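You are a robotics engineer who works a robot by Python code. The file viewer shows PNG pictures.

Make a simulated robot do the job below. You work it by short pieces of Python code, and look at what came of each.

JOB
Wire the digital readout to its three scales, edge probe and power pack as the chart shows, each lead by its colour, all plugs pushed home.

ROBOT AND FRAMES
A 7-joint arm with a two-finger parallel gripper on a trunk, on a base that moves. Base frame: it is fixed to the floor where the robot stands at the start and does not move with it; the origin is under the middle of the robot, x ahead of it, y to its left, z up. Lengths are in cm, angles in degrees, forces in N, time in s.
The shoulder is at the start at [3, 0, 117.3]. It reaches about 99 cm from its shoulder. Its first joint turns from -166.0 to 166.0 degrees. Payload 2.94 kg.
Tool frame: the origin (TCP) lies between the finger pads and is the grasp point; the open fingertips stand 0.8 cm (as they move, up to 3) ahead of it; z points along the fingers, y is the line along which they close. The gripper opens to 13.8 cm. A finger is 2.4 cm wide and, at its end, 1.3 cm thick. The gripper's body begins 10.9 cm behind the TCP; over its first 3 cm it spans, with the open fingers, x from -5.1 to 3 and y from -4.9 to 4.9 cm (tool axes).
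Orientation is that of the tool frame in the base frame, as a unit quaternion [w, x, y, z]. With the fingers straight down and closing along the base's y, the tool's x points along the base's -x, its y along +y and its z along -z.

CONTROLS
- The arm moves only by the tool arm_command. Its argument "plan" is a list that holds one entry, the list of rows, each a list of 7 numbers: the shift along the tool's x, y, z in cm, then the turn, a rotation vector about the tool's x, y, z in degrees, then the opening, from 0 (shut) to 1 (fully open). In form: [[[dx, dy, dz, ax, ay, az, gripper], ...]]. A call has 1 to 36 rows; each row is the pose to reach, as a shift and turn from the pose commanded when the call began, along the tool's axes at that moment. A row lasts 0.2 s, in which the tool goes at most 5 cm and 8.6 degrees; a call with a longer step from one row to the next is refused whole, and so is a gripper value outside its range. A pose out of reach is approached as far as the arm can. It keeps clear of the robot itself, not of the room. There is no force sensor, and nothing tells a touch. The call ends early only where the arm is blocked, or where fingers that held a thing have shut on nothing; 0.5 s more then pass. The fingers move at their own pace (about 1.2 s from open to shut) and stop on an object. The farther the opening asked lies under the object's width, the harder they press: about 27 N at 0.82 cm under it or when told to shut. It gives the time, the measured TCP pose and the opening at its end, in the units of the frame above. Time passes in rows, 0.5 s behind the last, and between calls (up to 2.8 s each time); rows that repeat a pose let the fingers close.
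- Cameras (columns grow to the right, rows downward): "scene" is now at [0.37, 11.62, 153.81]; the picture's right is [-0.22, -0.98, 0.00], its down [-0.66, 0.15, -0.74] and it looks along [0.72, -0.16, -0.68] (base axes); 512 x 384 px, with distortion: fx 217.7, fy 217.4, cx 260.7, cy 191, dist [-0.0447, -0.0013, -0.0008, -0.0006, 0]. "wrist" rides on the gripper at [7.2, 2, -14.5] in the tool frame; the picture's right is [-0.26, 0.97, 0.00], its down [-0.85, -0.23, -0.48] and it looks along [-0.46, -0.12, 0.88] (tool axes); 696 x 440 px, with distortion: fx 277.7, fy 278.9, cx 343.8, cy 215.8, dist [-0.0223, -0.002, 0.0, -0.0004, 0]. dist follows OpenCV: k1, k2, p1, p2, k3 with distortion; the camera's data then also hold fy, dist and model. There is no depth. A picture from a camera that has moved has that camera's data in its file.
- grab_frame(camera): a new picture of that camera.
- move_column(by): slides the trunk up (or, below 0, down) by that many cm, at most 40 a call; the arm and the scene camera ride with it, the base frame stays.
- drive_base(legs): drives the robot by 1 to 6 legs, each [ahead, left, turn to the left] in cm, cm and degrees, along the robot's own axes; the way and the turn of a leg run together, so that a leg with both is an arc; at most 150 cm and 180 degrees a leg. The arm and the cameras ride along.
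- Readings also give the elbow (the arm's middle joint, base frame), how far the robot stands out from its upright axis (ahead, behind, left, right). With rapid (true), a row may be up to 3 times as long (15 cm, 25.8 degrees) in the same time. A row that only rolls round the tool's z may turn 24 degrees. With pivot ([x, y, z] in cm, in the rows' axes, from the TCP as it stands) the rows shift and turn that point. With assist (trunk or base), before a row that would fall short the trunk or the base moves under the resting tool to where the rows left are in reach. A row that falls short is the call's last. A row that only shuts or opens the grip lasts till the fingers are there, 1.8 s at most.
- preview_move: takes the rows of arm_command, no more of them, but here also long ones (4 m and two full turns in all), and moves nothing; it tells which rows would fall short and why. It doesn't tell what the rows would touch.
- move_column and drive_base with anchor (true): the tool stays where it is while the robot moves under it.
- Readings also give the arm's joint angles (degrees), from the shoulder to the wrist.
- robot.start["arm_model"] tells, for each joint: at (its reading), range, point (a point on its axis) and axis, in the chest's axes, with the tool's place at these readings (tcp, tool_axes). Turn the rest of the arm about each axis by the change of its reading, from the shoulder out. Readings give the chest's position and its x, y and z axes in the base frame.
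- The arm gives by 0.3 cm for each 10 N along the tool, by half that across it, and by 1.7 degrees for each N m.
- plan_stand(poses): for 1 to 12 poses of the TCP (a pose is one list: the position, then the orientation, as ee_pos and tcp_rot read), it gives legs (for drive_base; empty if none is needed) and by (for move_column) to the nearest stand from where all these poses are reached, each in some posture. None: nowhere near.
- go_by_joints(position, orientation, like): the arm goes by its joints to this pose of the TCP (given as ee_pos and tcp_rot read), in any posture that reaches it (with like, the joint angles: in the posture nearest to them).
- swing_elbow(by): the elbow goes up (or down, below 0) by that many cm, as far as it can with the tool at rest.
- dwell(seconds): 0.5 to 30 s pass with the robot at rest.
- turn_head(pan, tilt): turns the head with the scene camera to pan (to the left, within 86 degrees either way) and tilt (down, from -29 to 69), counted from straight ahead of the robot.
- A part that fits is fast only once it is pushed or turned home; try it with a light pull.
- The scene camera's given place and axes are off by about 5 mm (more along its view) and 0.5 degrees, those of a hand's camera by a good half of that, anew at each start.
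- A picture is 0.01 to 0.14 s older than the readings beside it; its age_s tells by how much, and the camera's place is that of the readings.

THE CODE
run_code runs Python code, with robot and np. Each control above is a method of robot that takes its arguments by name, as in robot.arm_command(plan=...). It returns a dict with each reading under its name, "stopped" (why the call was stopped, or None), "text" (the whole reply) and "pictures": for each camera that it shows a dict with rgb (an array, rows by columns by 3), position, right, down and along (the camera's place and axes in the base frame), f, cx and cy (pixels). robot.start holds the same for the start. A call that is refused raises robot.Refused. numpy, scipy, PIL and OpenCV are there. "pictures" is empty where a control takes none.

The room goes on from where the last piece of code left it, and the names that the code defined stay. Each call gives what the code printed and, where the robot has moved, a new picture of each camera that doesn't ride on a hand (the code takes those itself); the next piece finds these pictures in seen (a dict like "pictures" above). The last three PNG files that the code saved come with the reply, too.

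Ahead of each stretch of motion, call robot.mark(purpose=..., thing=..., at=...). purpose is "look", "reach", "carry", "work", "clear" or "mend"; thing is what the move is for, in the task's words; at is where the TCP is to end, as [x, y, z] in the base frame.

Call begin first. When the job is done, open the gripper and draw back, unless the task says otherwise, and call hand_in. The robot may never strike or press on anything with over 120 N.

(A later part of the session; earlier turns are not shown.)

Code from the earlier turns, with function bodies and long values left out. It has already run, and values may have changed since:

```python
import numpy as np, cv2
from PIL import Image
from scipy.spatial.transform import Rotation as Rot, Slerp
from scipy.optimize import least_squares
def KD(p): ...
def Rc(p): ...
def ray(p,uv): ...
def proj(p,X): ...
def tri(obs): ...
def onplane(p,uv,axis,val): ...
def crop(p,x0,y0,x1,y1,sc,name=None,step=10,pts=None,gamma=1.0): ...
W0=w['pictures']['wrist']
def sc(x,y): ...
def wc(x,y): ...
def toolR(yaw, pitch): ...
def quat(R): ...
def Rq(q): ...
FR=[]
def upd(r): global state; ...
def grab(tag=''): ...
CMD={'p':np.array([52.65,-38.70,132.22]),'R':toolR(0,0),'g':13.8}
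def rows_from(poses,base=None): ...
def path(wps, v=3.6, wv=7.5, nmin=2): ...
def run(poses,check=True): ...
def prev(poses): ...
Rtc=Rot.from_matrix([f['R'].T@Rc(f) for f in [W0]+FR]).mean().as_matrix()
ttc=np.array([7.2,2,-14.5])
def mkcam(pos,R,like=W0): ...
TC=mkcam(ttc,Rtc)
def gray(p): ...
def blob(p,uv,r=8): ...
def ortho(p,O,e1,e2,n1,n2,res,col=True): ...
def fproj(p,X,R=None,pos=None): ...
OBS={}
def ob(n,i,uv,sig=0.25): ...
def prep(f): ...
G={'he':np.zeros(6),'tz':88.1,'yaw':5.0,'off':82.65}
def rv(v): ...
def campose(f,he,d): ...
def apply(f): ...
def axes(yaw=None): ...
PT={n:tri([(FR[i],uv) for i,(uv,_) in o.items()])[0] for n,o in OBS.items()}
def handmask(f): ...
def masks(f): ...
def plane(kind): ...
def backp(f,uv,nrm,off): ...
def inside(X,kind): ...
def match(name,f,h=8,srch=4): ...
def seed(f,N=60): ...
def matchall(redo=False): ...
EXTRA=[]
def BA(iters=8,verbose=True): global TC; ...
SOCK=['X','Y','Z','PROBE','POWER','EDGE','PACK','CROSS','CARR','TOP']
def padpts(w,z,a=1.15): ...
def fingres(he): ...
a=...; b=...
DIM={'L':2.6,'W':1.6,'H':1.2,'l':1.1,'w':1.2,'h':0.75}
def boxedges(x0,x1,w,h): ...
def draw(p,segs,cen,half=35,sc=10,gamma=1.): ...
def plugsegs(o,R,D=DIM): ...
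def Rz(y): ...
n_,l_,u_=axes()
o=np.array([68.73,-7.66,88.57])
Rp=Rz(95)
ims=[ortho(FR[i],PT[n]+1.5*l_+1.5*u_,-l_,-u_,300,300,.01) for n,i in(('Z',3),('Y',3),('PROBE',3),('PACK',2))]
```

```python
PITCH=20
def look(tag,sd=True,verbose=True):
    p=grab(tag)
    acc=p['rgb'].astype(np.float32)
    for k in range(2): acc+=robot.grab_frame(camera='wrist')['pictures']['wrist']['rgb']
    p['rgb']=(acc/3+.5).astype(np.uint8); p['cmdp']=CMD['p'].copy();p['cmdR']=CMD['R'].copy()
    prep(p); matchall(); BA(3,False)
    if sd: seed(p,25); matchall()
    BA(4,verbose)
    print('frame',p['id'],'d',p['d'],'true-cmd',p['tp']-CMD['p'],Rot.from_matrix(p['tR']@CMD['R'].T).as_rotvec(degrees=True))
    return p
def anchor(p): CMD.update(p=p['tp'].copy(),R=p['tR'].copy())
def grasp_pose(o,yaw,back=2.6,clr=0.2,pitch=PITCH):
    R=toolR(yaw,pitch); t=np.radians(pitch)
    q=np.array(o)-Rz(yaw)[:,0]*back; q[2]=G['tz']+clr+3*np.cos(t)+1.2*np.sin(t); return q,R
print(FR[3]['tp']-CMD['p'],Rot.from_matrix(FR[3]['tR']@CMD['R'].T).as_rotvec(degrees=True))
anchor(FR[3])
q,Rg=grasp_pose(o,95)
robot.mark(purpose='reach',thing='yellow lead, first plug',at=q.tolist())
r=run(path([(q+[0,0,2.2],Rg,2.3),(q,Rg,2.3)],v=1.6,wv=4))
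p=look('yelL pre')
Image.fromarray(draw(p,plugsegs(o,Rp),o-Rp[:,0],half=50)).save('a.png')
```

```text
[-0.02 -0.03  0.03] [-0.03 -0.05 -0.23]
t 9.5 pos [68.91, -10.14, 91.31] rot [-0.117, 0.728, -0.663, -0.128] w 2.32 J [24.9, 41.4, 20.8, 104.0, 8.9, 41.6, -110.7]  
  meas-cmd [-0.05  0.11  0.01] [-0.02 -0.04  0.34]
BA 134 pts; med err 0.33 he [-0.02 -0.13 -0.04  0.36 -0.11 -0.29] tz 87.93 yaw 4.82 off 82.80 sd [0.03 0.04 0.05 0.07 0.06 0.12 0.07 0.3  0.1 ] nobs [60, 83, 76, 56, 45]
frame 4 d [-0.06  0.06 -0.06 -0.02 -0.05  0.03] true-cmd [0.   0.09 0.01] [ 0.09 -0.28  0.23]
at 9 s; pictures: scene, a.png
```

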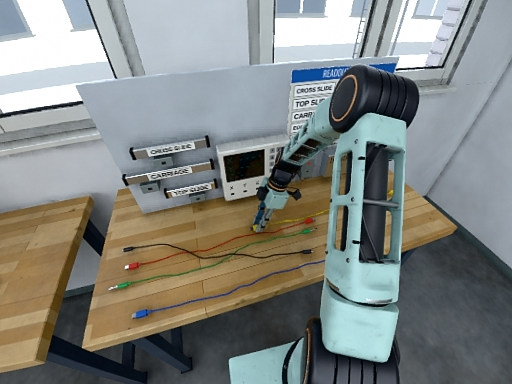

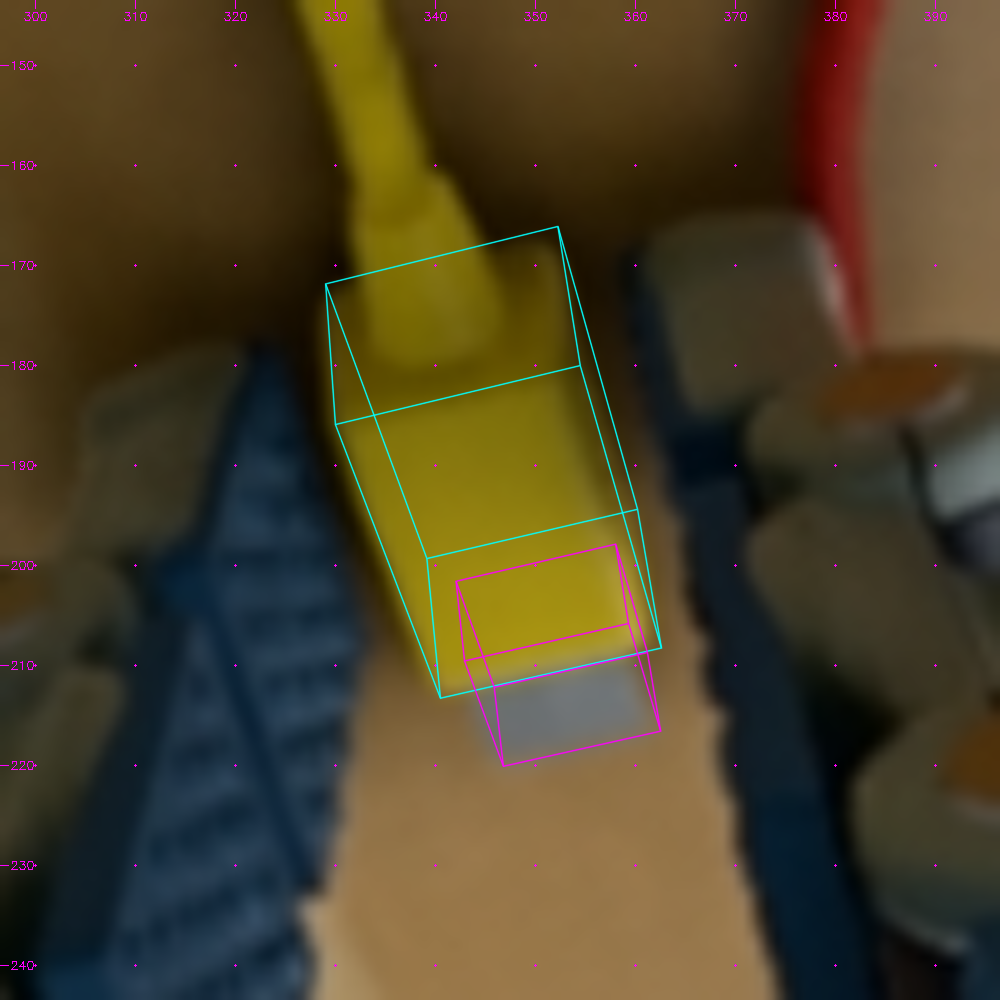

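```python
def grip(g): return run([(CMD['p'],CMD['R'],g)])
r=grip(0)
p=look('yelL held',sd=False)
Image.fromarray(draw(p,plugsegs(o,Rp),o-Rp[:,0],half=50)).save('a.png')
crop(p,310,150,385,235,12,'b.png',step=5,gamma=.8);
```

```text
t 10.0 pos [68.91, -10.15, 91.33] rot [-0.118, 0.728, -0.663, -0.127] w 1.59 J [24.9, 41.3, 20.8, 104.0, 8.9, 41.6, -110.7]  
  meas-cmd [-0.05  0.1   0.03] [-0.01 -0.2   0.32]
BA 153 pts; med err 0.37 he [-0.02 -0.13 -0.04  0.37 -0.11 -0.27] tz 87.95 yaw 4.89 off 82.80 sd [0.03 0.04 0.04 0.07 0.05 0.12 0.06 0.26 0.09] nobs [83, 76, 61, 59, 67]
frame 5 d [-0.05  0.04 -0.05 -0.02 -0.04  0.02] true-cmd [0.02 0.07 0.05] [ 0.1  -0.28  0.22]
at 10 s; pictures: scene, a.png, b.png
```

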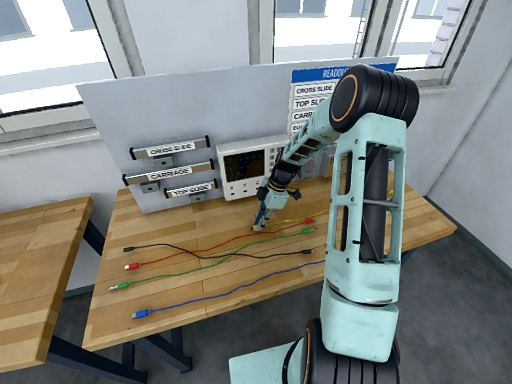

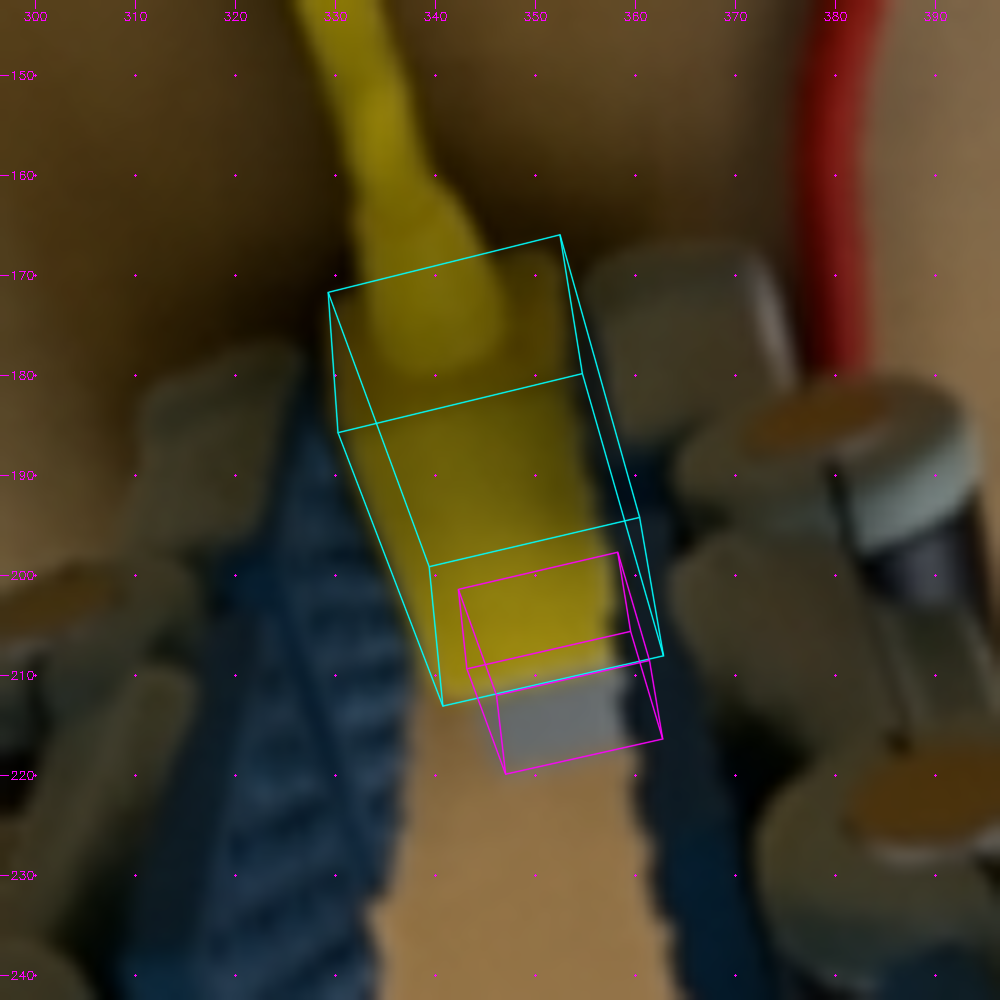

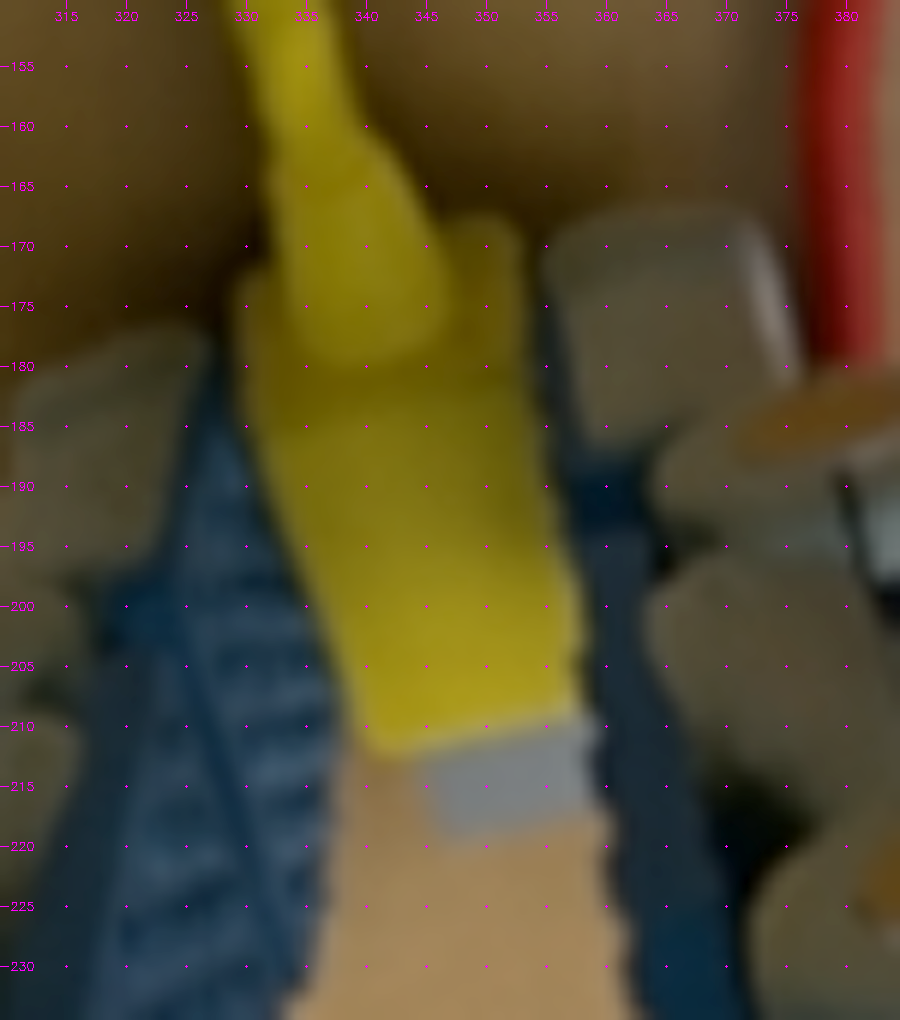

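```python
from scipy.ndimage import map_coordinates
def lab(f):
    if 'lab' not in f: f['lab']=cv2.cvtColor(f['rgb'].astype(np.float32)/255,cv2.COLOR_RGB2LAB)
    return f['lab']
def edgefind(f,A,B,rng=2.0):
    a,b=fproj(f,np.array([A,B]));t=b-a;L=np.linalg.norm(t);t/=L;n=np.array([-t[1],t[0]])
    ss=np.linspace(0,1,max(3,int(L*2)));ds=np.arange(-rng-1,rng+1.01,.1)
    Q=a+ss[:,None,None]*(b-a)+ds[None,:,None]*n
    prof=np.stack([map_coordinates(lab(f)[...,c],[Q[...,1],Q[...,0]],order=3).mean(0) for c in range(3)],-1)
    g=np.linalg.norm(prof[20:]-prof[:-20],axis=1);d=ds[10:-10];k=g.argmax()
    if k in(0,len(g)-1) or g[k]<3: return None
    return (a+b)/2+n*d[k],n,g[k],d[k]
def hitsbox(c,x,lo,hi):
    d=c-x;x=x+d/np.linalg.norm(d)*.02
    t1=(lo-x)/d;t2=(hi-x)/d;tn=np.minimum(t1,t2).max();tf=np.maximum(t1,t2).min();return tf>max(tn,0)
def rect_edges(D):
    L,W,H,l,w,h=[D[k] for k in 'LWHlwh'];E={}
    for sg,nm in((1,'+'),(-1,'-')):
        E['Btop'+nm]=([-L+.3,sg*W/2,H/2],[-.3,sg*W/2,H/2]);E['Bbot'+nm]=([-L+.3,sg*W/2,-H/2],[-.3,sg*W/2,-H/2])
        E['Stop'+nm]=([.55,sg*w/2,h/2],[l-.15,sg*w/2,h/2]);E['Sbot'+nm]=([.55,sg*w/2,-h/2],[l-.15,sg*w/2,-h/2])
    E['Bfront']=([0,-W/2+.3,H/2],[0,W/2-.55,H/2]);E['Brear']=([-L,-W/2+.3,H/2],[-L,W/2-.3,H/2]);E['Sfront']=([l,-w/2+.2,h/2],[l,w/2-.4,h/2])
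    return {k:np.array(v) for k,v in E.items()}
def fit_edges(model,x0,use,prior=None,rng=2.,verbose=True):
    x=np.array(x0,float)
    for it in range(3):
        E=model(x);M=[]
        for f,ks in use:
            for k in ks:
                m=edgefind(f,*E[k],rng=rng if it==0 else 1.5)
                if m: M.append((f,k,m))
        def res(y):
            E=model(y);r=[(fproj(f,E[k]).mean(0)-m[0])@m[1]/.25 for f,k,m in M]
            return np.r_[r,(y-x0)/np.array(prior)]
        sol=least_squares(res,x,loss='soft_l1',diff_step=None,x_scale=prior);x=sol.x
    if verbose: print('fit',x.round(3).tolist(),'sd',np.sqrt(np.diag(np.linalg.inv(sol.jac.T@sol.jac))),'\n ',[(f.get('id'),k,round(r*.25,2)) for (f,k,m),r in zip(M,sol.fun.tolist())])
    return x
def mod(x):
    D=dict(zip('LWHlwh',x[3:]));o=np.array([x[0],x[1],G['tz']+D['H']/2]);R=Rz(x[2]);return {k:o+v@R.T for k,v in rect_edges(D).items()}
top=['Btop+','Btop-','Stop+','Stop-','Bfront','Brear','Sfront']
x=fit_edges(mod,[68.73,-7.66,95,2.7,1.6,1.35,1.2,1.2,.8],[(FR[2],top+['Bbot+','Sbot+']),(FR[3],top),(FR[4],top)],[.3,.3,3,.2,.1,.2,.2,.1,.1])
p=FR[5];oo=np.array([x[0],x[1],G['tz']+x[5]/2])
print(p['tR'].T@(oo-p['tp']),Rz(x[2]).T@(oo-p['tp']),Rot.from_matrix(Rz(x[2]).T@p['tR']@toolR(0,20).T).as_rotvec(degrees=True))
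```

```text
fit [68.795, -7.684, 94.436, 2.647, 1.635, 1.32, 1.18, 1.203, 0.832] sd [0.01 0.04 0.47 0.03 0.02 0.04 0.05 0.02 0.07] 
  [(2, 'Btop+', -0.03), (2, 'Btop-', 0.02), (2, 'Stop+', -0.09), (2, 'Stop-', -0.1), (2, 'Bfront', -0.1), (2, 'Brear', 0.09), (2, 'Sfront', -0.07), (2, 'Bbot+', -0.73), (3, 'Btop+', -0.15), (3, 'Btop-', -0.07), (3, 'Stop+', 0.02), (3, 'Stop-', 0.02), (3, 'Bfront', 0.1), (3, 'Brear', 0.38), (3, 'Sfront', -0.08), (4, 'Btop+', 0.63), (4, 'Btop-', 0.03), (4, 'Stop+', 0.03), (4, 'Stop-', 0.02), (4, 'Bfront', 0.0), (4, 'Brear', -0.42), (4, 'Sfront', 0.13)]
[-1.41 -0.03  3.43] [ 2.5  -0.01 -2.74] [-0.29 -0.07  0.78]
at 10 s; pictures: none, as the robot has not moved
```

```python
DIM.update(L=2.65,W=1.6,H=1.32,l=1.18,w=1.2,h=0.81)
T20=toolR(0,20)
HELD={'o':np.array([2.5,0,-2.74]),'R':np.eye(3),'D':DIM}
def sock_pose(name,gap,lat=0,up=0):
    # pose of the TCP with the plug's tip `gap` in front of the socket face
    n_,l_,u_=axes(); Rp=Rz(G['yaw']); RH=Rp@HELD['R'].T
    o=PT[name]-n_*(gap+HELD['D']['l'])+l_*lat+u_*up
    return o-RH@HELD['o'],RH@T20
anchor(FR[5])
q,Rs=sock_pose('TOP',1.6,.3,0)
robot.mark(purpose='carry',thing='yellow plug to the TOP SLIDE socket',at=q.tolist())
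c=CMD['p']
pl=path([(c+[0.2,.6,3.5],None,None),([73.5,6,97],toolR(35,20),None),(q,Rs,None)])
if 'every row' in prev(pl):
    r=run(pl); p=look('TOP pre')
    crop(p,0,0,696,440,2,'w.png',step=50);crop(p,300,155,400,265,10,'b.png',step=5,gamma=.8)
```

```text
15 every row is in reach
t 13.6 pos [78.9, 11.36, 96.16] rot [0.171, -0.044, 0.984, 0.005] w 1.63 J [-41.0, 41.3, -22.7, 93.4, 15.6, 29.8, 8.5]  
  meas-cmd [ 0.08 -0.02 -0.15] [-0.32  0.27  0.17]
BA 175 pts; med err 0.37 he [-0.03 -0.12 -0.04  0.35 -0.08 -0.27] tz 87.95 yaw 4.94 off 82.73 sd [0.03 0.03 0.04 0.05 0.05 0.09 0.05 0.13 0.05] nobs [89, 70, 61, 68, 41]
frame 6 d [0.05 0.04 0.09 0.05 0.04 0.03] true-cmd [ 0.03 -0.07 -0.02] [-0.38  0.24  0.07]
at 14 s; pictures: scene, w.png, b.png
```

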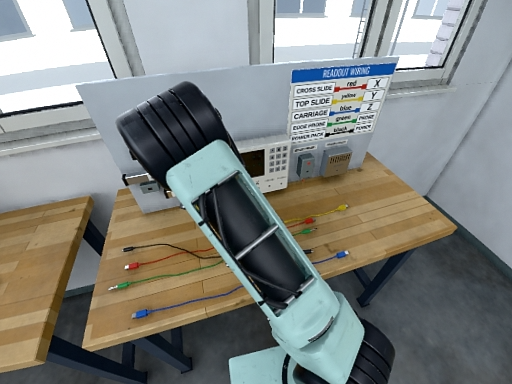

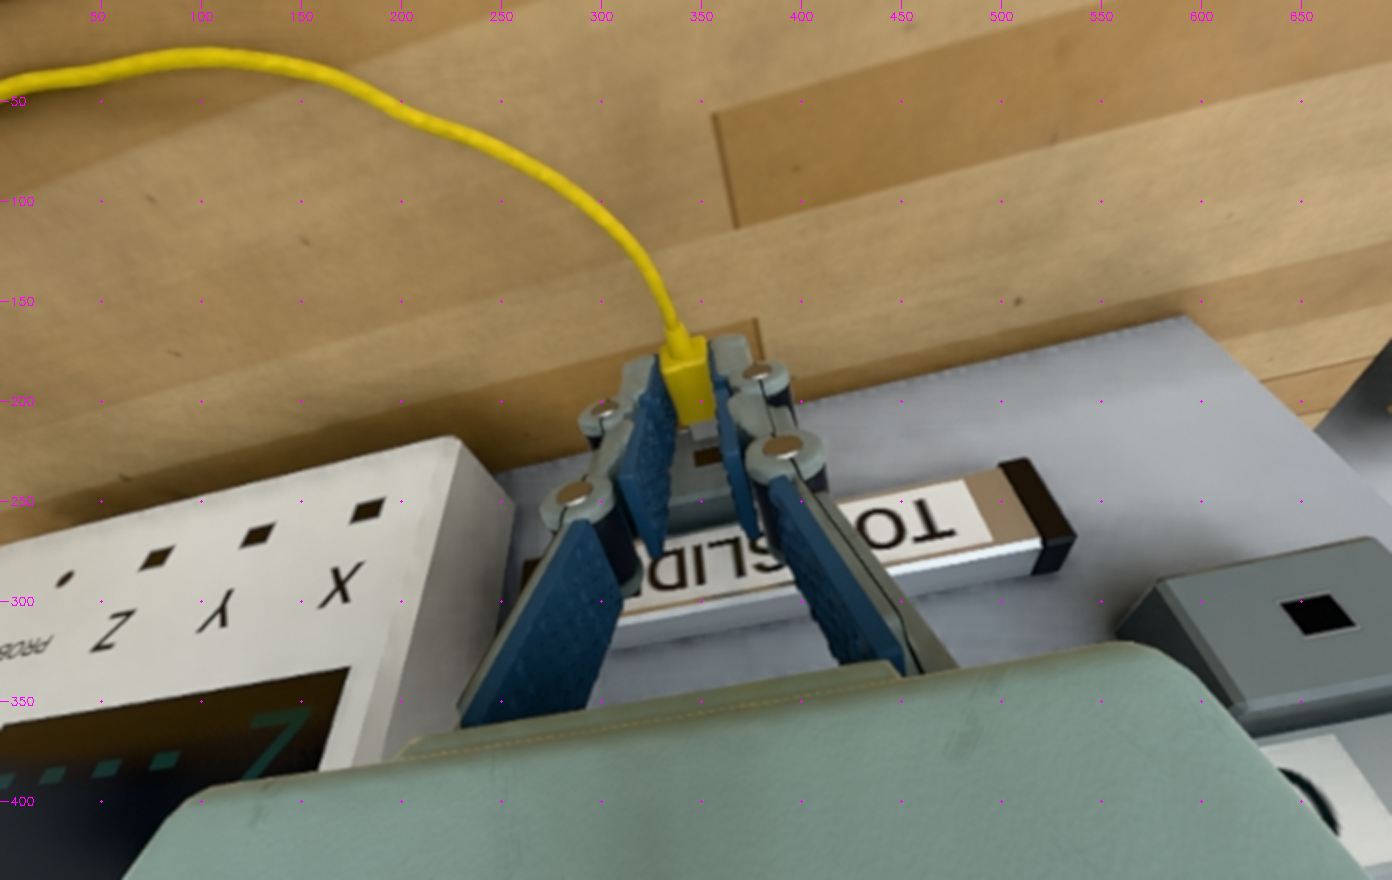

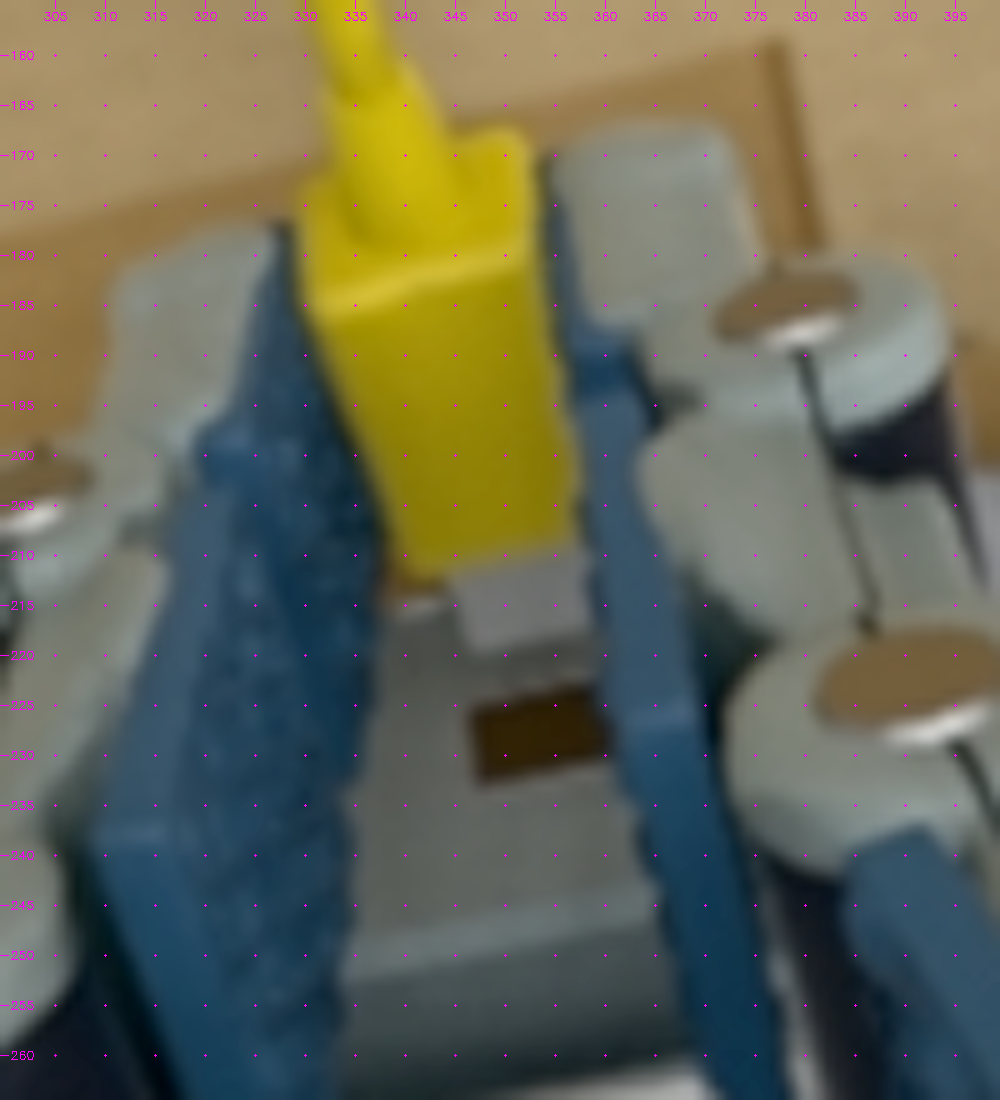

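```python
SW,SH=1.33,.92
SR={'PROBE':.385,'EDGE':.385,'POWER':.335,'PACK':.335}
def sock_edges(name,c):
    n_,l_,u_=axes()
    if name in SR:
        E={}
        for a in range(0,360,45):
            d=np.cos(np.radians(a))*l_+np.sin(np.radians(a))*u_;t=np.cross(n_,d);E[a]=np.array([c+d*SR[name]*.985-t*.07,c+d*SR[name]*.985+t*.07])
        return E
    return {'top':np.array([c+u_*SH/2-l_*.45,c+u_*SH/2+l_*.2]),'bot':np.array([c-u_*SH/2-l_*.45,c-u_*SH/2+l_*.2]),
            '-':np.array([c-l_*SW/2-u_*.25,c-l_*SW/2+u_*.25]),'+':np.array([c+l_*SW/2-u_*.25,c+l_*SW/2+u_*.25])}
def sockobs(name,f,ks=None,rng=3.,sig=.2,verbose=True):
    n_,l_,u_=axes();c=PT[name].copy();ks=ks or list(sock_edges(name,c))
    x=fit_edges(lambda x:sock_edges(name,c+l_*x[0]+u_*x[1]),[0,0],[(f,ks)],[.5,.5],rng,verbose)
    ob(name,f['id'],fproj(f,c+l_*x[0]+u_*x[1])[0],sig)
def socksegs(name):
    n_,l_,u_=axes();c=PT[name]
    V=[c+SR[name]*(np.cos(a)*l_+np.sin(a)*u_) for a in np.linspace(0,2*np.pi,17)] if name in SR else [c+a*l_*SW/2+b*u_*SH/2 for a,b in((1,1),(1,-1),(-1,-1),(-1,1),(1,1))]
    return [(a,b,(0,255,0)) for a,b in zip(V,V[1:])]
def handcam(f):
    c=mkcam(T20@TC['position'],T20@Rc(TC));c['rgb']=f['rgb'];c['id']=f['id'];return c
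def held_world(f):
    RH=f['tR']@T20.T;return f['tp']+RH@HELD['o'],RH@HELD['R']
def held_offsets(f):
    c=handcam(f);E={k:HELD['o']+v@HELD['R'].T for k,v in rect_edges(HELD['D']).items()}
    out={}
    for k in ['Btop-','Stop-','Brear','Bfront','Sfront']:
        m=edgefind(c,*E[k],rng=2.5);out[k]=None if m is None else round(float(m[3]),2)
    print('edge offsets px',out);return out
def show(f,name,fn='a.png',gamma=.8):
    o,R=held_world(f);sg=(plugsegs(o,R,HELD['D']) if 'W' in HELD['D'] else cylsegs(f,o,R,HELD['D']))+(socksegs(name) if name else [])
    Image.fromarray(np.hstack([draw(f,sg,o,half=38,gamma=gamma),draw(f,[],o,half=38,gamma=gamma)])).save(fn)
    if name: print('tip rel. socket (in, left, up)',np.array(axes())@(o+R[:,0]*HELD['D']['l']-PT[name]),'ang',Rot.from_matrix(Rz(G['yaw']).T@R).as_rotvec(degrees=True))
p=FR[6]
for n in('X','Y','Z','CARR'): sockobs(n,p)
sockobs('TOP',p,['top','bot','-'])
BA()
for n in SOCK: print(n,PT[n],np.array(axes())@PT[n],[(fproj(FR[i],PT[n])[0]-uv).round(1).tolist() for i,(uv,_) in OBS[n].items()])
held_offsets(FR[5]);held_offsets(p);show(p,'TOP')
```

```text
fit [0.001, -0.012] sd [0.04 0.02] 
  [(6, 'top', 0.1), (6, 'bot', -0.1), (6, '-', 0.32), (6, '+', -0.28)]
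fit [0.014, -0.007] sd [0.04 0.02] 
  [(6, 'top', 0.1), (6, 'bot', -0.1), (6, '-', 0.26), (6, '+', -0.24)]
fit [0.026, -0.001] sd [0.04 0.02] 
  [(6, 'top', 0.1), (6, 'bot', -0.1), (6, '-', 0.21), (6, '+', -0.19)]
fit [0.008, -0.035] sd [0.05 0.03] 
  [(6, 'top', 0.49), (6, 'bot', -0.81), (6, '-', 0.68), (6, '+', -0.82)]
fit [0.024, -0.02] sd [0.02 0.06] 
  [(6, 'top', 0.43), (6, 'bot', -0.56), (6, '-', 0.0)]
BA 175 pts; med err 0.37 he [-0.03 -0.12 -0.04  0.35 -0.08 -0.27] tz 87.95 yaw 4.94 off 82.73 sd [0.03 0.03 0.04 0.05 0.05 0.09 0.05 0.12 0.05] nobs [89, 70, 61, 68, 46]
X [83.24 -2.28 94.15] [82.73 -9.44 94.15] [[-0.1, 0.1], [0.1, -0.0], [0.0, 0.0]]
Y [83.69 -7.46 94.15] [ 82.74 -14.64  94.15] [[-0.0, -0.0], [0.1, -0.0], [-0.0, 0.0]]
Z [ 84.14 -12.64  94.15] [ 82.74 -19.84  94.15] [[-0.0, 0.0], [-0.1, -0.0], [0.1, 0.0], [-0.0, -0.0]]
PROBE [ 84.58 -17.81  94.16] [ 82.73 -25.03  94.16] [[0.1, -0.0], [0.0, -0.0], [0.1, -0.1], [-0.0, -0.0]]
POWER [ 85.03 -23.01  94.15] [ 82.73 -30.24  94.15] [[-0.1, -0.1], [-0.0, -0.1], [0.1, 0.2]]
EDGE [ 87.6  -35.4   96.47] [ 84.23 -42.82  96.47] [[-0.0, -0.0], [-0.0, -0.0], [0.0, 0.0]]
PACK [ 88.43 -50.39  93.97] [ 83.76 -57.82  93.97] [[0.0, 0.0], [-0.0, -0.0], [0.0, -0.0]]
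CROSS [ 83.38  18.92 112.58] [ 84.7   11.67 112.58] [[-0.0, 0.0], [0.0, -0.0]]
CARR [ 82.75  26.43 103.04] [ 84.72  19.21 103.04] [[0.0, 0.0], [-0.0, -0.1], [0.0, 0.0]]
TOP [84.06 11.48 93.52] [84.74  4.2  93.52] [[-0.0, 0.0], [0.0, -0.1], [0.0, 0.0]]
edge offsets px {'Btop-': -0.4, 'Stop-': -0.1, 'Brear': 0.7, 'Bfront': 0.1, 'Sfront': 0.2}
edge offsets px {'Btop-': -0.4, 'Stop-': -0.5, 'Brear': 0.6, 'Bfront': -0.3, 'Sfront': 0.0}
tip rel. socket (in, left, up) [-1.55  0.26  0.02] ang [-0.34  0.27  0.03]
at 14 s; pictures: a.png
```

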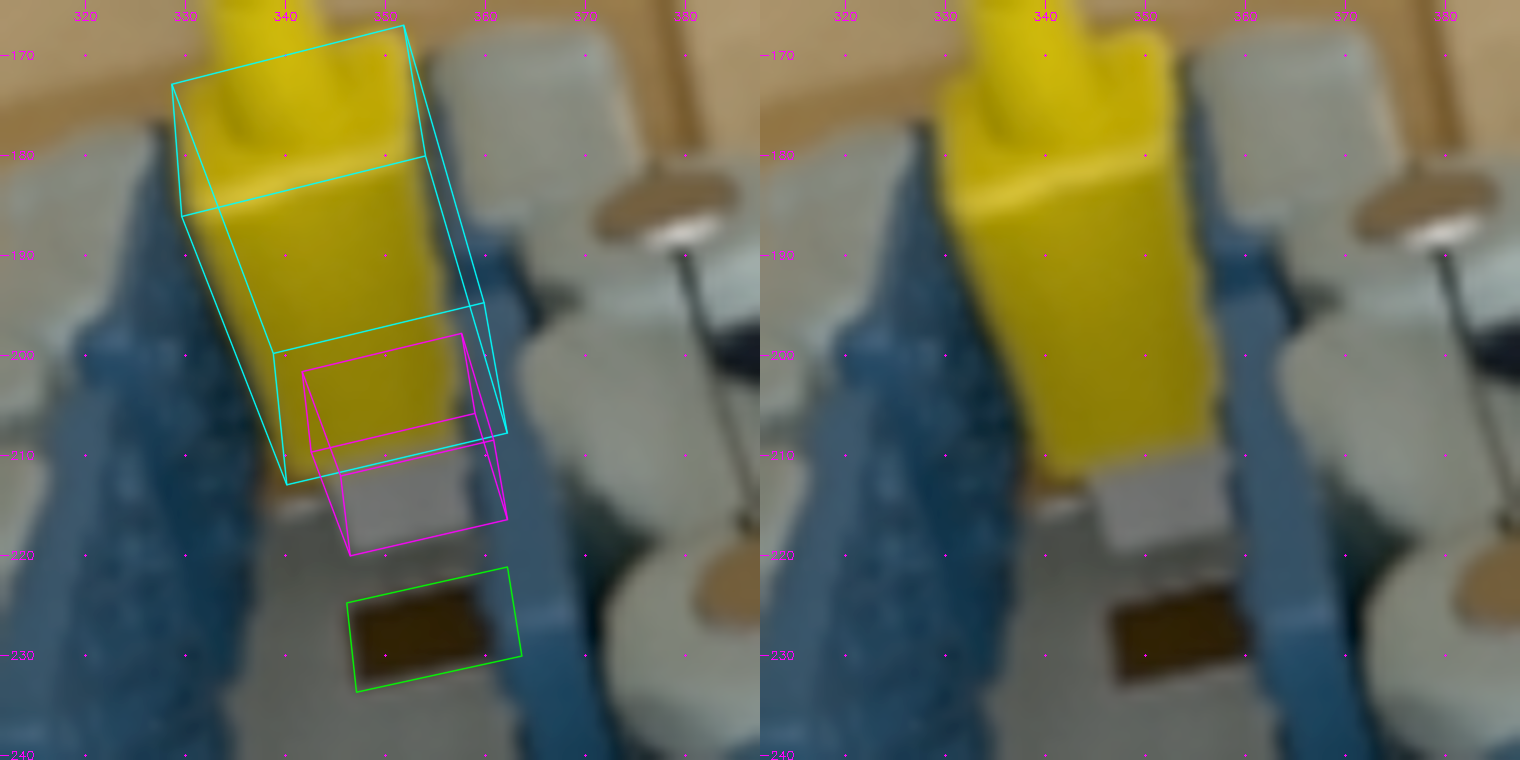

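```python
n_,l_,u_=axes()
ob('TOP',6,fproj(FR[6],PT['TOP']-l_*.04)[0],.2);BA(3,False)
anchor(FR[6])
q,Rs=sock_pose('TOP',0.3,-.01,0)
r=run(path([(q,Rs,None)],v=.9))
p=look('TOP mouth',sd=False);held_offsets(p);show(p,'TOP')
```

```text
t 14.4 pos [80.03, 11.14, 96.22] rot [0.171, -0.044, 0.984, 0.01] w 1.63 J [-40.3, 42.5, -23.4, 91.3, 18.1, 30.7, 5.9]  
  meas-cmd [-0.04  0.05 -0.07] [0.24 0.29 0.23]
BA 182 pts; med err 0.36 he [-0.03 -0.11 -0.06  0.38 -0.07 -0.22] tz 87.95 yaw 4.88 off 82.76 sd [0.03 0.03 0.04 0.05 0.05 0.08 0.05 0.11 0.05] nobs [71, 61, 68, 52, 39]
frame 7 d [-0.08  0.01 -0.01 -0.07  0.09  0.  ] true-cmd [-0.05  0.01 -0.  ] [0.14 0.17 0.11]
edge offsets px {'Btop-': -0.4, 'Stop-': -0.2, 'Brear': 0.5, 'Bfront': -0.1, 'Sfront': -0.1}
tip rel. socket (in, left, up) [-0.4   0.04 -0.02] ang [0.15 0.16 0.18]
at 14 s; pictures: scene, a.png
```

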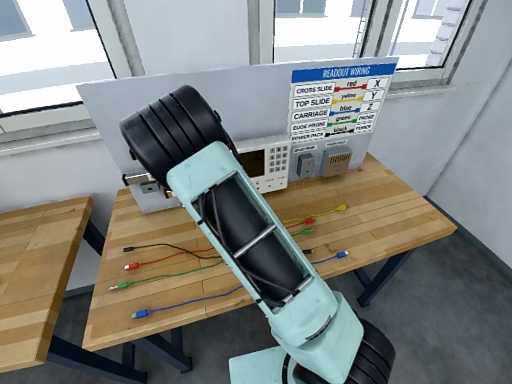

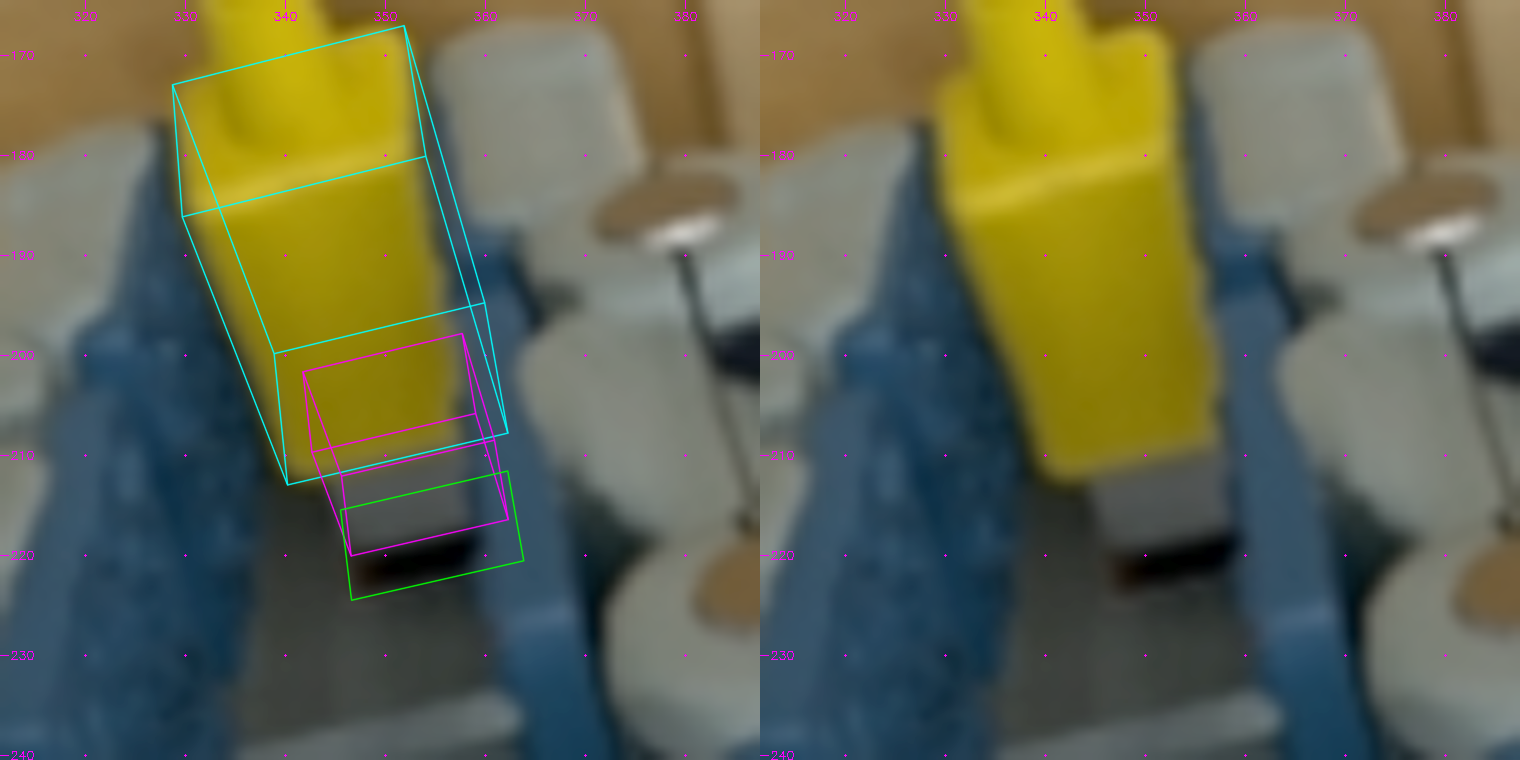

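```python
anchor(FR[7])
robot.mark(purpose='work',thing='push the yellow plug home in the TOP SLIDE socket',at=sock_pose('TOP',-1.2)[0].tolist())
Rs=CMD['R'].copy()
def tipgo(name,gap,lat=0,up=0):
    # keep the commanded orientation; put the tip at this place
    n_,l_,u_=axes();RH=CMD['R']@T20.T
    return PT[name]-n_*gap+l_*lat+u_*up-RH@(HELD['o']+HELD['R'][:,0]*HELD['D']['l']),CMD['R'].copy(),CMD['g']
r=run([tipgo('TOP',g,-.01) for g in(.15,-.15,-.45)])
p=look('TOP in1',sd=False);held_offsets(p);show(p,'TOP')
```

```text
t 15.3 pos [80.74, 11.1, 96.2] rot [0.17, -0.043, 0.984, 0.01] w 1.63 J [-39.5, 43.6, -23.2, 89.2, 18.2, 32.0, 5.8]  
  meas-cmd [-0.13 -0.02 -0.11] [0.12 0.24 0.  ]
BA 182 pts; med err 0.36 he [-0.03 -0.1  -0.05  0.38 -0.06 -0.21] tz 87.97 yaw 4.87 off 82.73 sd [0.02 0.03 0.04 0.05 0.05 0.07 0.04 0.11 0.04] nobs [61, 68, 52, 39, 35]
frame 8 d [ 0.07  0.14  0.03  0.01 -0.02 -0.  ] true-cmd [-0.12 -0.07 -0.03] [-0.02  0.31 -0.02]
edge offsets px {'Btop-': -0.5, 'Stop-': None, 'Brear': 0.6, 'Bfront': 0.1, 'Sfront': None}
tip rel. socket (in, left, up) [ 0.35 -0.03 -0.06] ang [0.15 0.47 0.16]
at 15 s; pictures: scene, a.png
```

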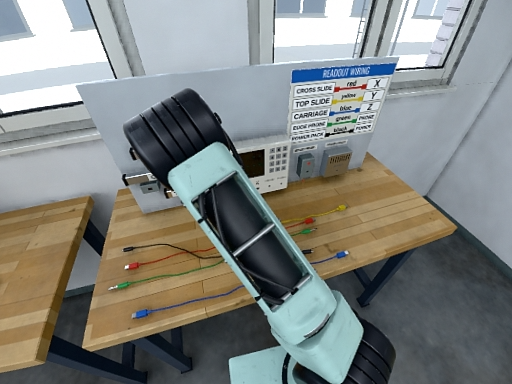

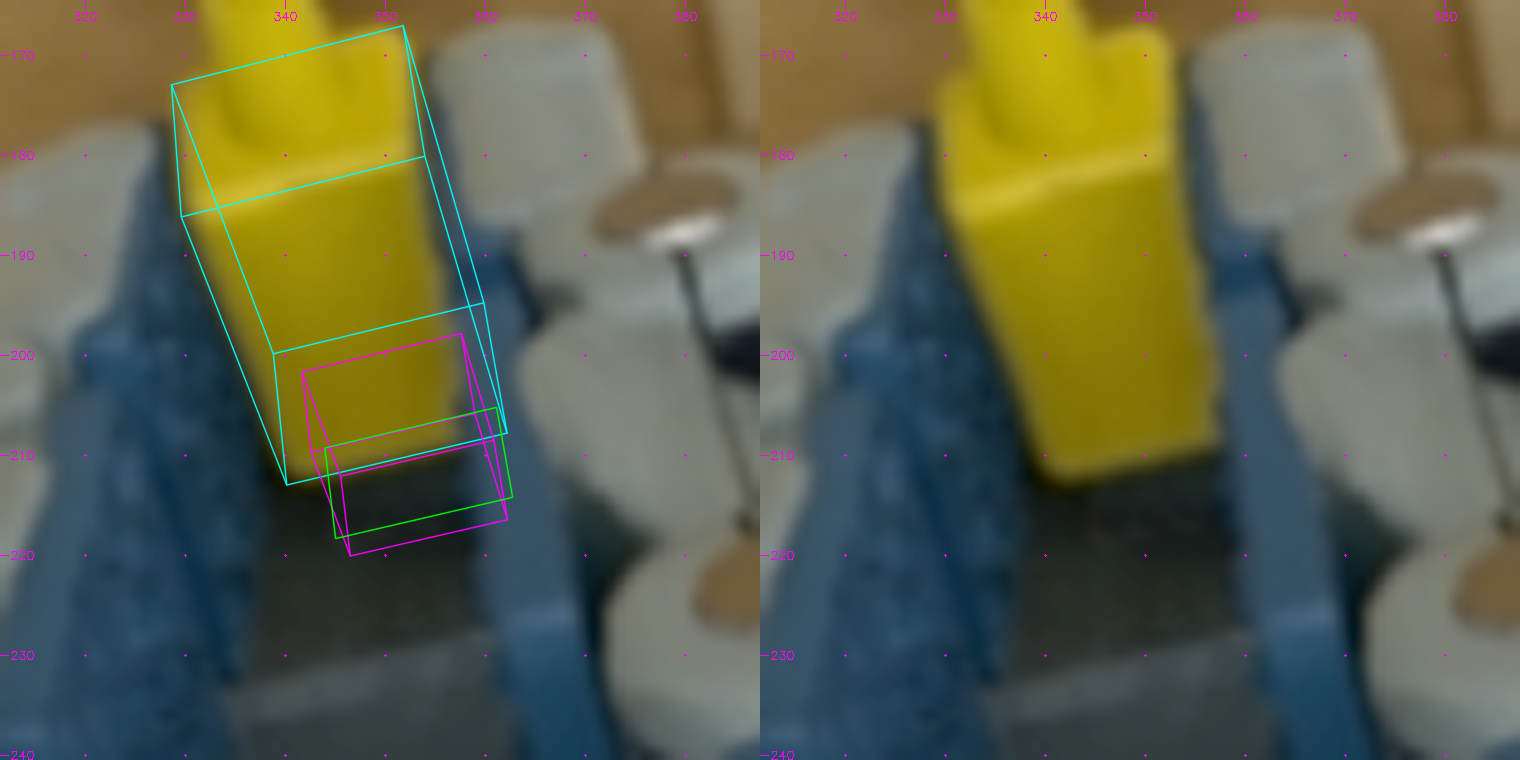

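```python
r=run([tipgo('TOP',g,-.01) for g in(-.8,-1.1,-1.35,-1.55)])
p=look('TOP in2',sd=False);held_offsets(p);show(p,'TOP',gamma=.6)
```

```text
t 16.5 pos [81.59, 11.28, 96.3] rot [0.167, -0.045, 0.985, 0.009] w 1.58 J [-38.7, 44.7, -23.0, 86.9, 18.2, 33.4, 5.7]  
  meas-cmd [-0.34  0.11 -0.02] [-0.05  0.59  0.21]
BA 183 pts; med err 0.36 he [-0.03 -0.1  -0.05  0.38 -0.06 -0.23] tz 87.96 yaw 4.89 off 82.72 sd [0.02 0.03 0.04 0.05 0.05 0.07 0.04 0.1  0.04] nobs [68, 53, 39, 35, 32]
frame 9 d [ 0.03 -0.05  0.03 -0.04  0.05 -0.02] true-cmd [-0.45 -0.05 -0.04] [-0.06  0.58  0.01]
edge offsets px {'Btop-': -0.5, 'Stop-': None, 'Brear': 0.4, 'Bfront': 0.1, 'Sfront': None}
tip rel. socket (in, left, up) [ 1.07 -0.04 -0.06] ang [0.14 0.74 0.17]
at 16 s; pictures: scene, a.png
```

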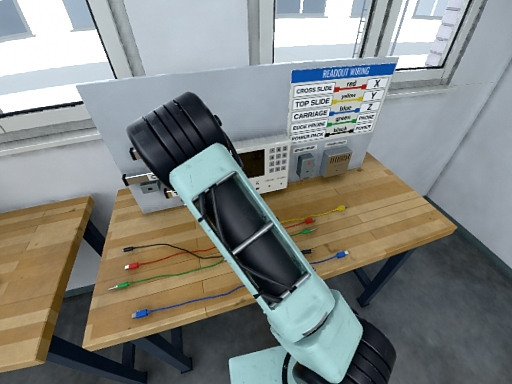

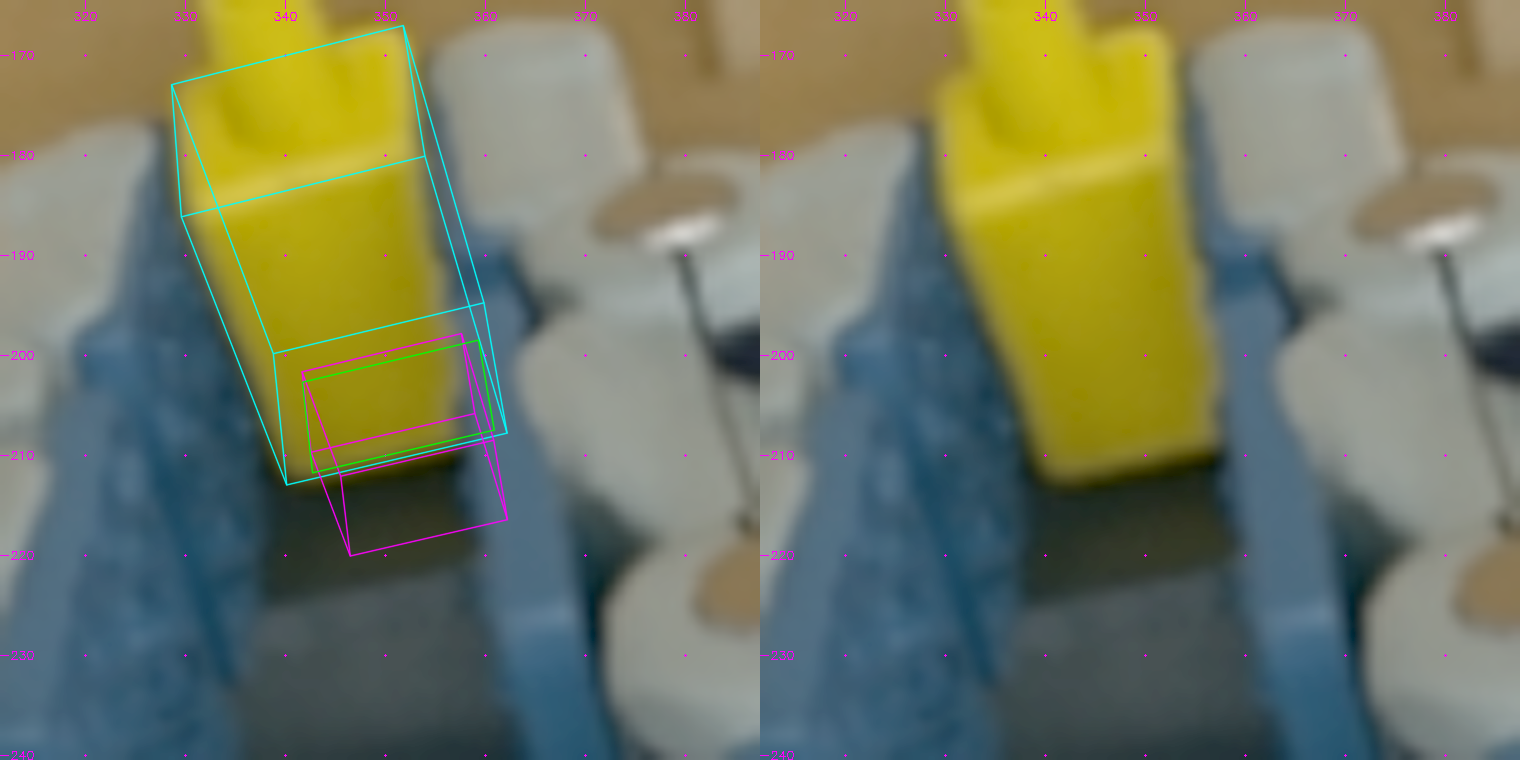

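```python
def depth(f,name):
    o,R=held_world(f);return np.array(axes())@(o+R[:,0]*HELD['D']['l']-PT[name])
p=look('TOP in2b',sd=False);print(depth(p,'TOP'))
r=run([tipgo('TOP',g,-.01) for g in(-1.75,)])
p=look('TOP in3',sd=False);held_offsets(p);show(p,'TOP',gamma=.6)
print([depth(f,'TOP').round(3).tolist() for f in FR[6:]])
```

```text
BA 183 pts; med err 0.36 he [-0.04 -0.1  -0.05  0.38 -0.06 -0.24] tz 87.95 yaw 4.90 off 82.72 sd [0.02 0.02 0.04 0.04 0.05 0.07 0.04 0.1  0.04] nobs [53, 39, 35, 32, 31]
frame 10 d [ 0.03 -0.04  0.03 -0.04  0.05 -0.02] true-cmd [-0.45 -0.04 -0.04] [-0.05  0.58  0.01]
[ 1.07 -0.04 -0.06]
t 16.9 pos [81.65, 11.27, 96.32] rot [0.167, -0.044, 0.985, 0.009] w 1.58 J [-38.6, 45.0, -23.0, 86.5, 18.2, 33.5, 5.8]  
  meas-cmd [-0.47  0.06  0.01] [-0.03  0.59  0.09]
BA 184 pts; med err 0.36 he [-0.04 -0.1  -0.05  0.38 -0.06 -0.23] tz 87.95 yaw 4.91 off 82.72 sd [0.02 0.02 0.04 0.04 0.05 0.07 0.04 0.1  0.04] nobs [39, 35, 32, 31, 29]
frame 11 d [ 0.02  0.    0.06  0.06 -0.06 -0.13] true-cmd [-0.5  -0.05 -0.04] [-0.09  0.47 -0.03]
edge offsets px {'Btop-': -0.5, 'Stop-': None, 'Brear': 0.4, 'Bfront': 0.0, 'Sfront': 1.9}
tip rel. socket (in, left, up) [ 1.23 -0.02 -0.07] ang [0.1  0.63 0.11]
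[[-1.502, 0.294, -0.021], [-0.398, 0.03, -0.028], [0.34, -0.026, -0.053], [1.072, -0.037, -0.062], [1.073, -0.037, -0.062], [1.233, -0.024, -0.068]]
at 17 s; pictures: scene, a.png
```

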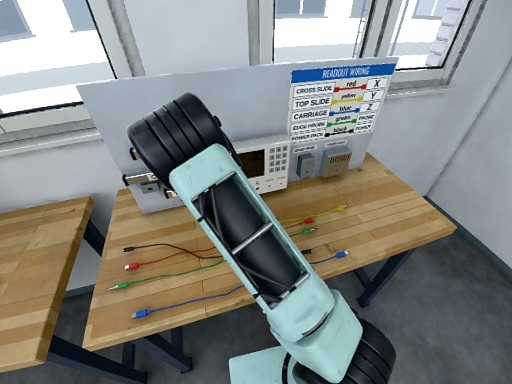

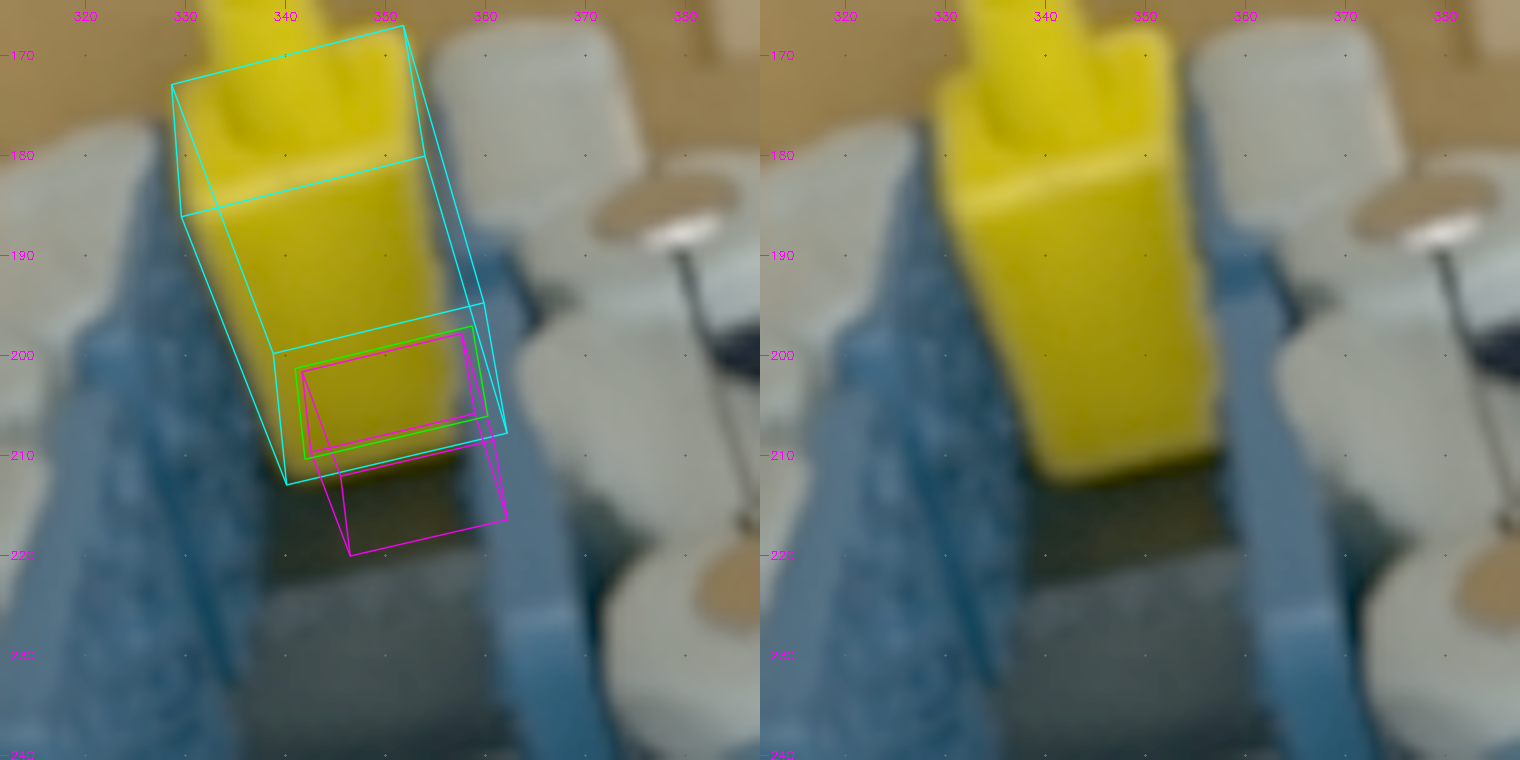

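```python
r=run([tipgo('TOP',g,-.01) for g in(-1.97,)])
p=look('TOP in4',sd=False);held_offsets(p);show(p,'TOP',gamma=.6)
print([depth(f,'TOP').round(3).tolist() for f in FR[6:]])
```

```text
t 17.2 pos [81.68, 11.27, 96.34] rot [0.165, -0.044, 0.985, 0.009] w 1.58 J [-38.5, 45.2, -23.0, 86.0, 18.2, 34.1, 5.8]  
  meas-cmd [-0.65  0.04  0.04] [-0.04  0.82  0.1 ]
BA 184 pts; med err 0.35 he [-0.03 -0.1  -0.06  0.4  -0.06 -0.21] tz 87.95 yaw 4.89 off 82.72 sd [0.02 0.02 0.04 0.04 0.05 0.07 0.04 0.1  0.04] nobs [35, 32, 31, 29, 30]
frame 12 d [-0.1   0.12  0.06 -0.06 -0.04 -0.04] true-cmd [-0.67 -0.09 -0.02] [-0.11  0.79 -0.04]
edge offsets px {'Btop-': -0.5, 'Stop-': None, 'Brear': 0.4, 'Bfront': 0.0, 'Sfront': 1.7}
tip rel. socket (in, left, up) [ 1.25 -0.03 -0.07] ang [0.11 0.95 0.12]
[[-1.495, 0.294, -0.027], [-0.391, 0.031, -0.034], [0.347, -0.026, -0.058], [1.079, -0.037, -0.068], [1.079, -0.037, -0.068], [1.239, -0.023, -0.073], [1.247, -0.025, -0.074]]
at 17 s; pictures: scene, a.png
```

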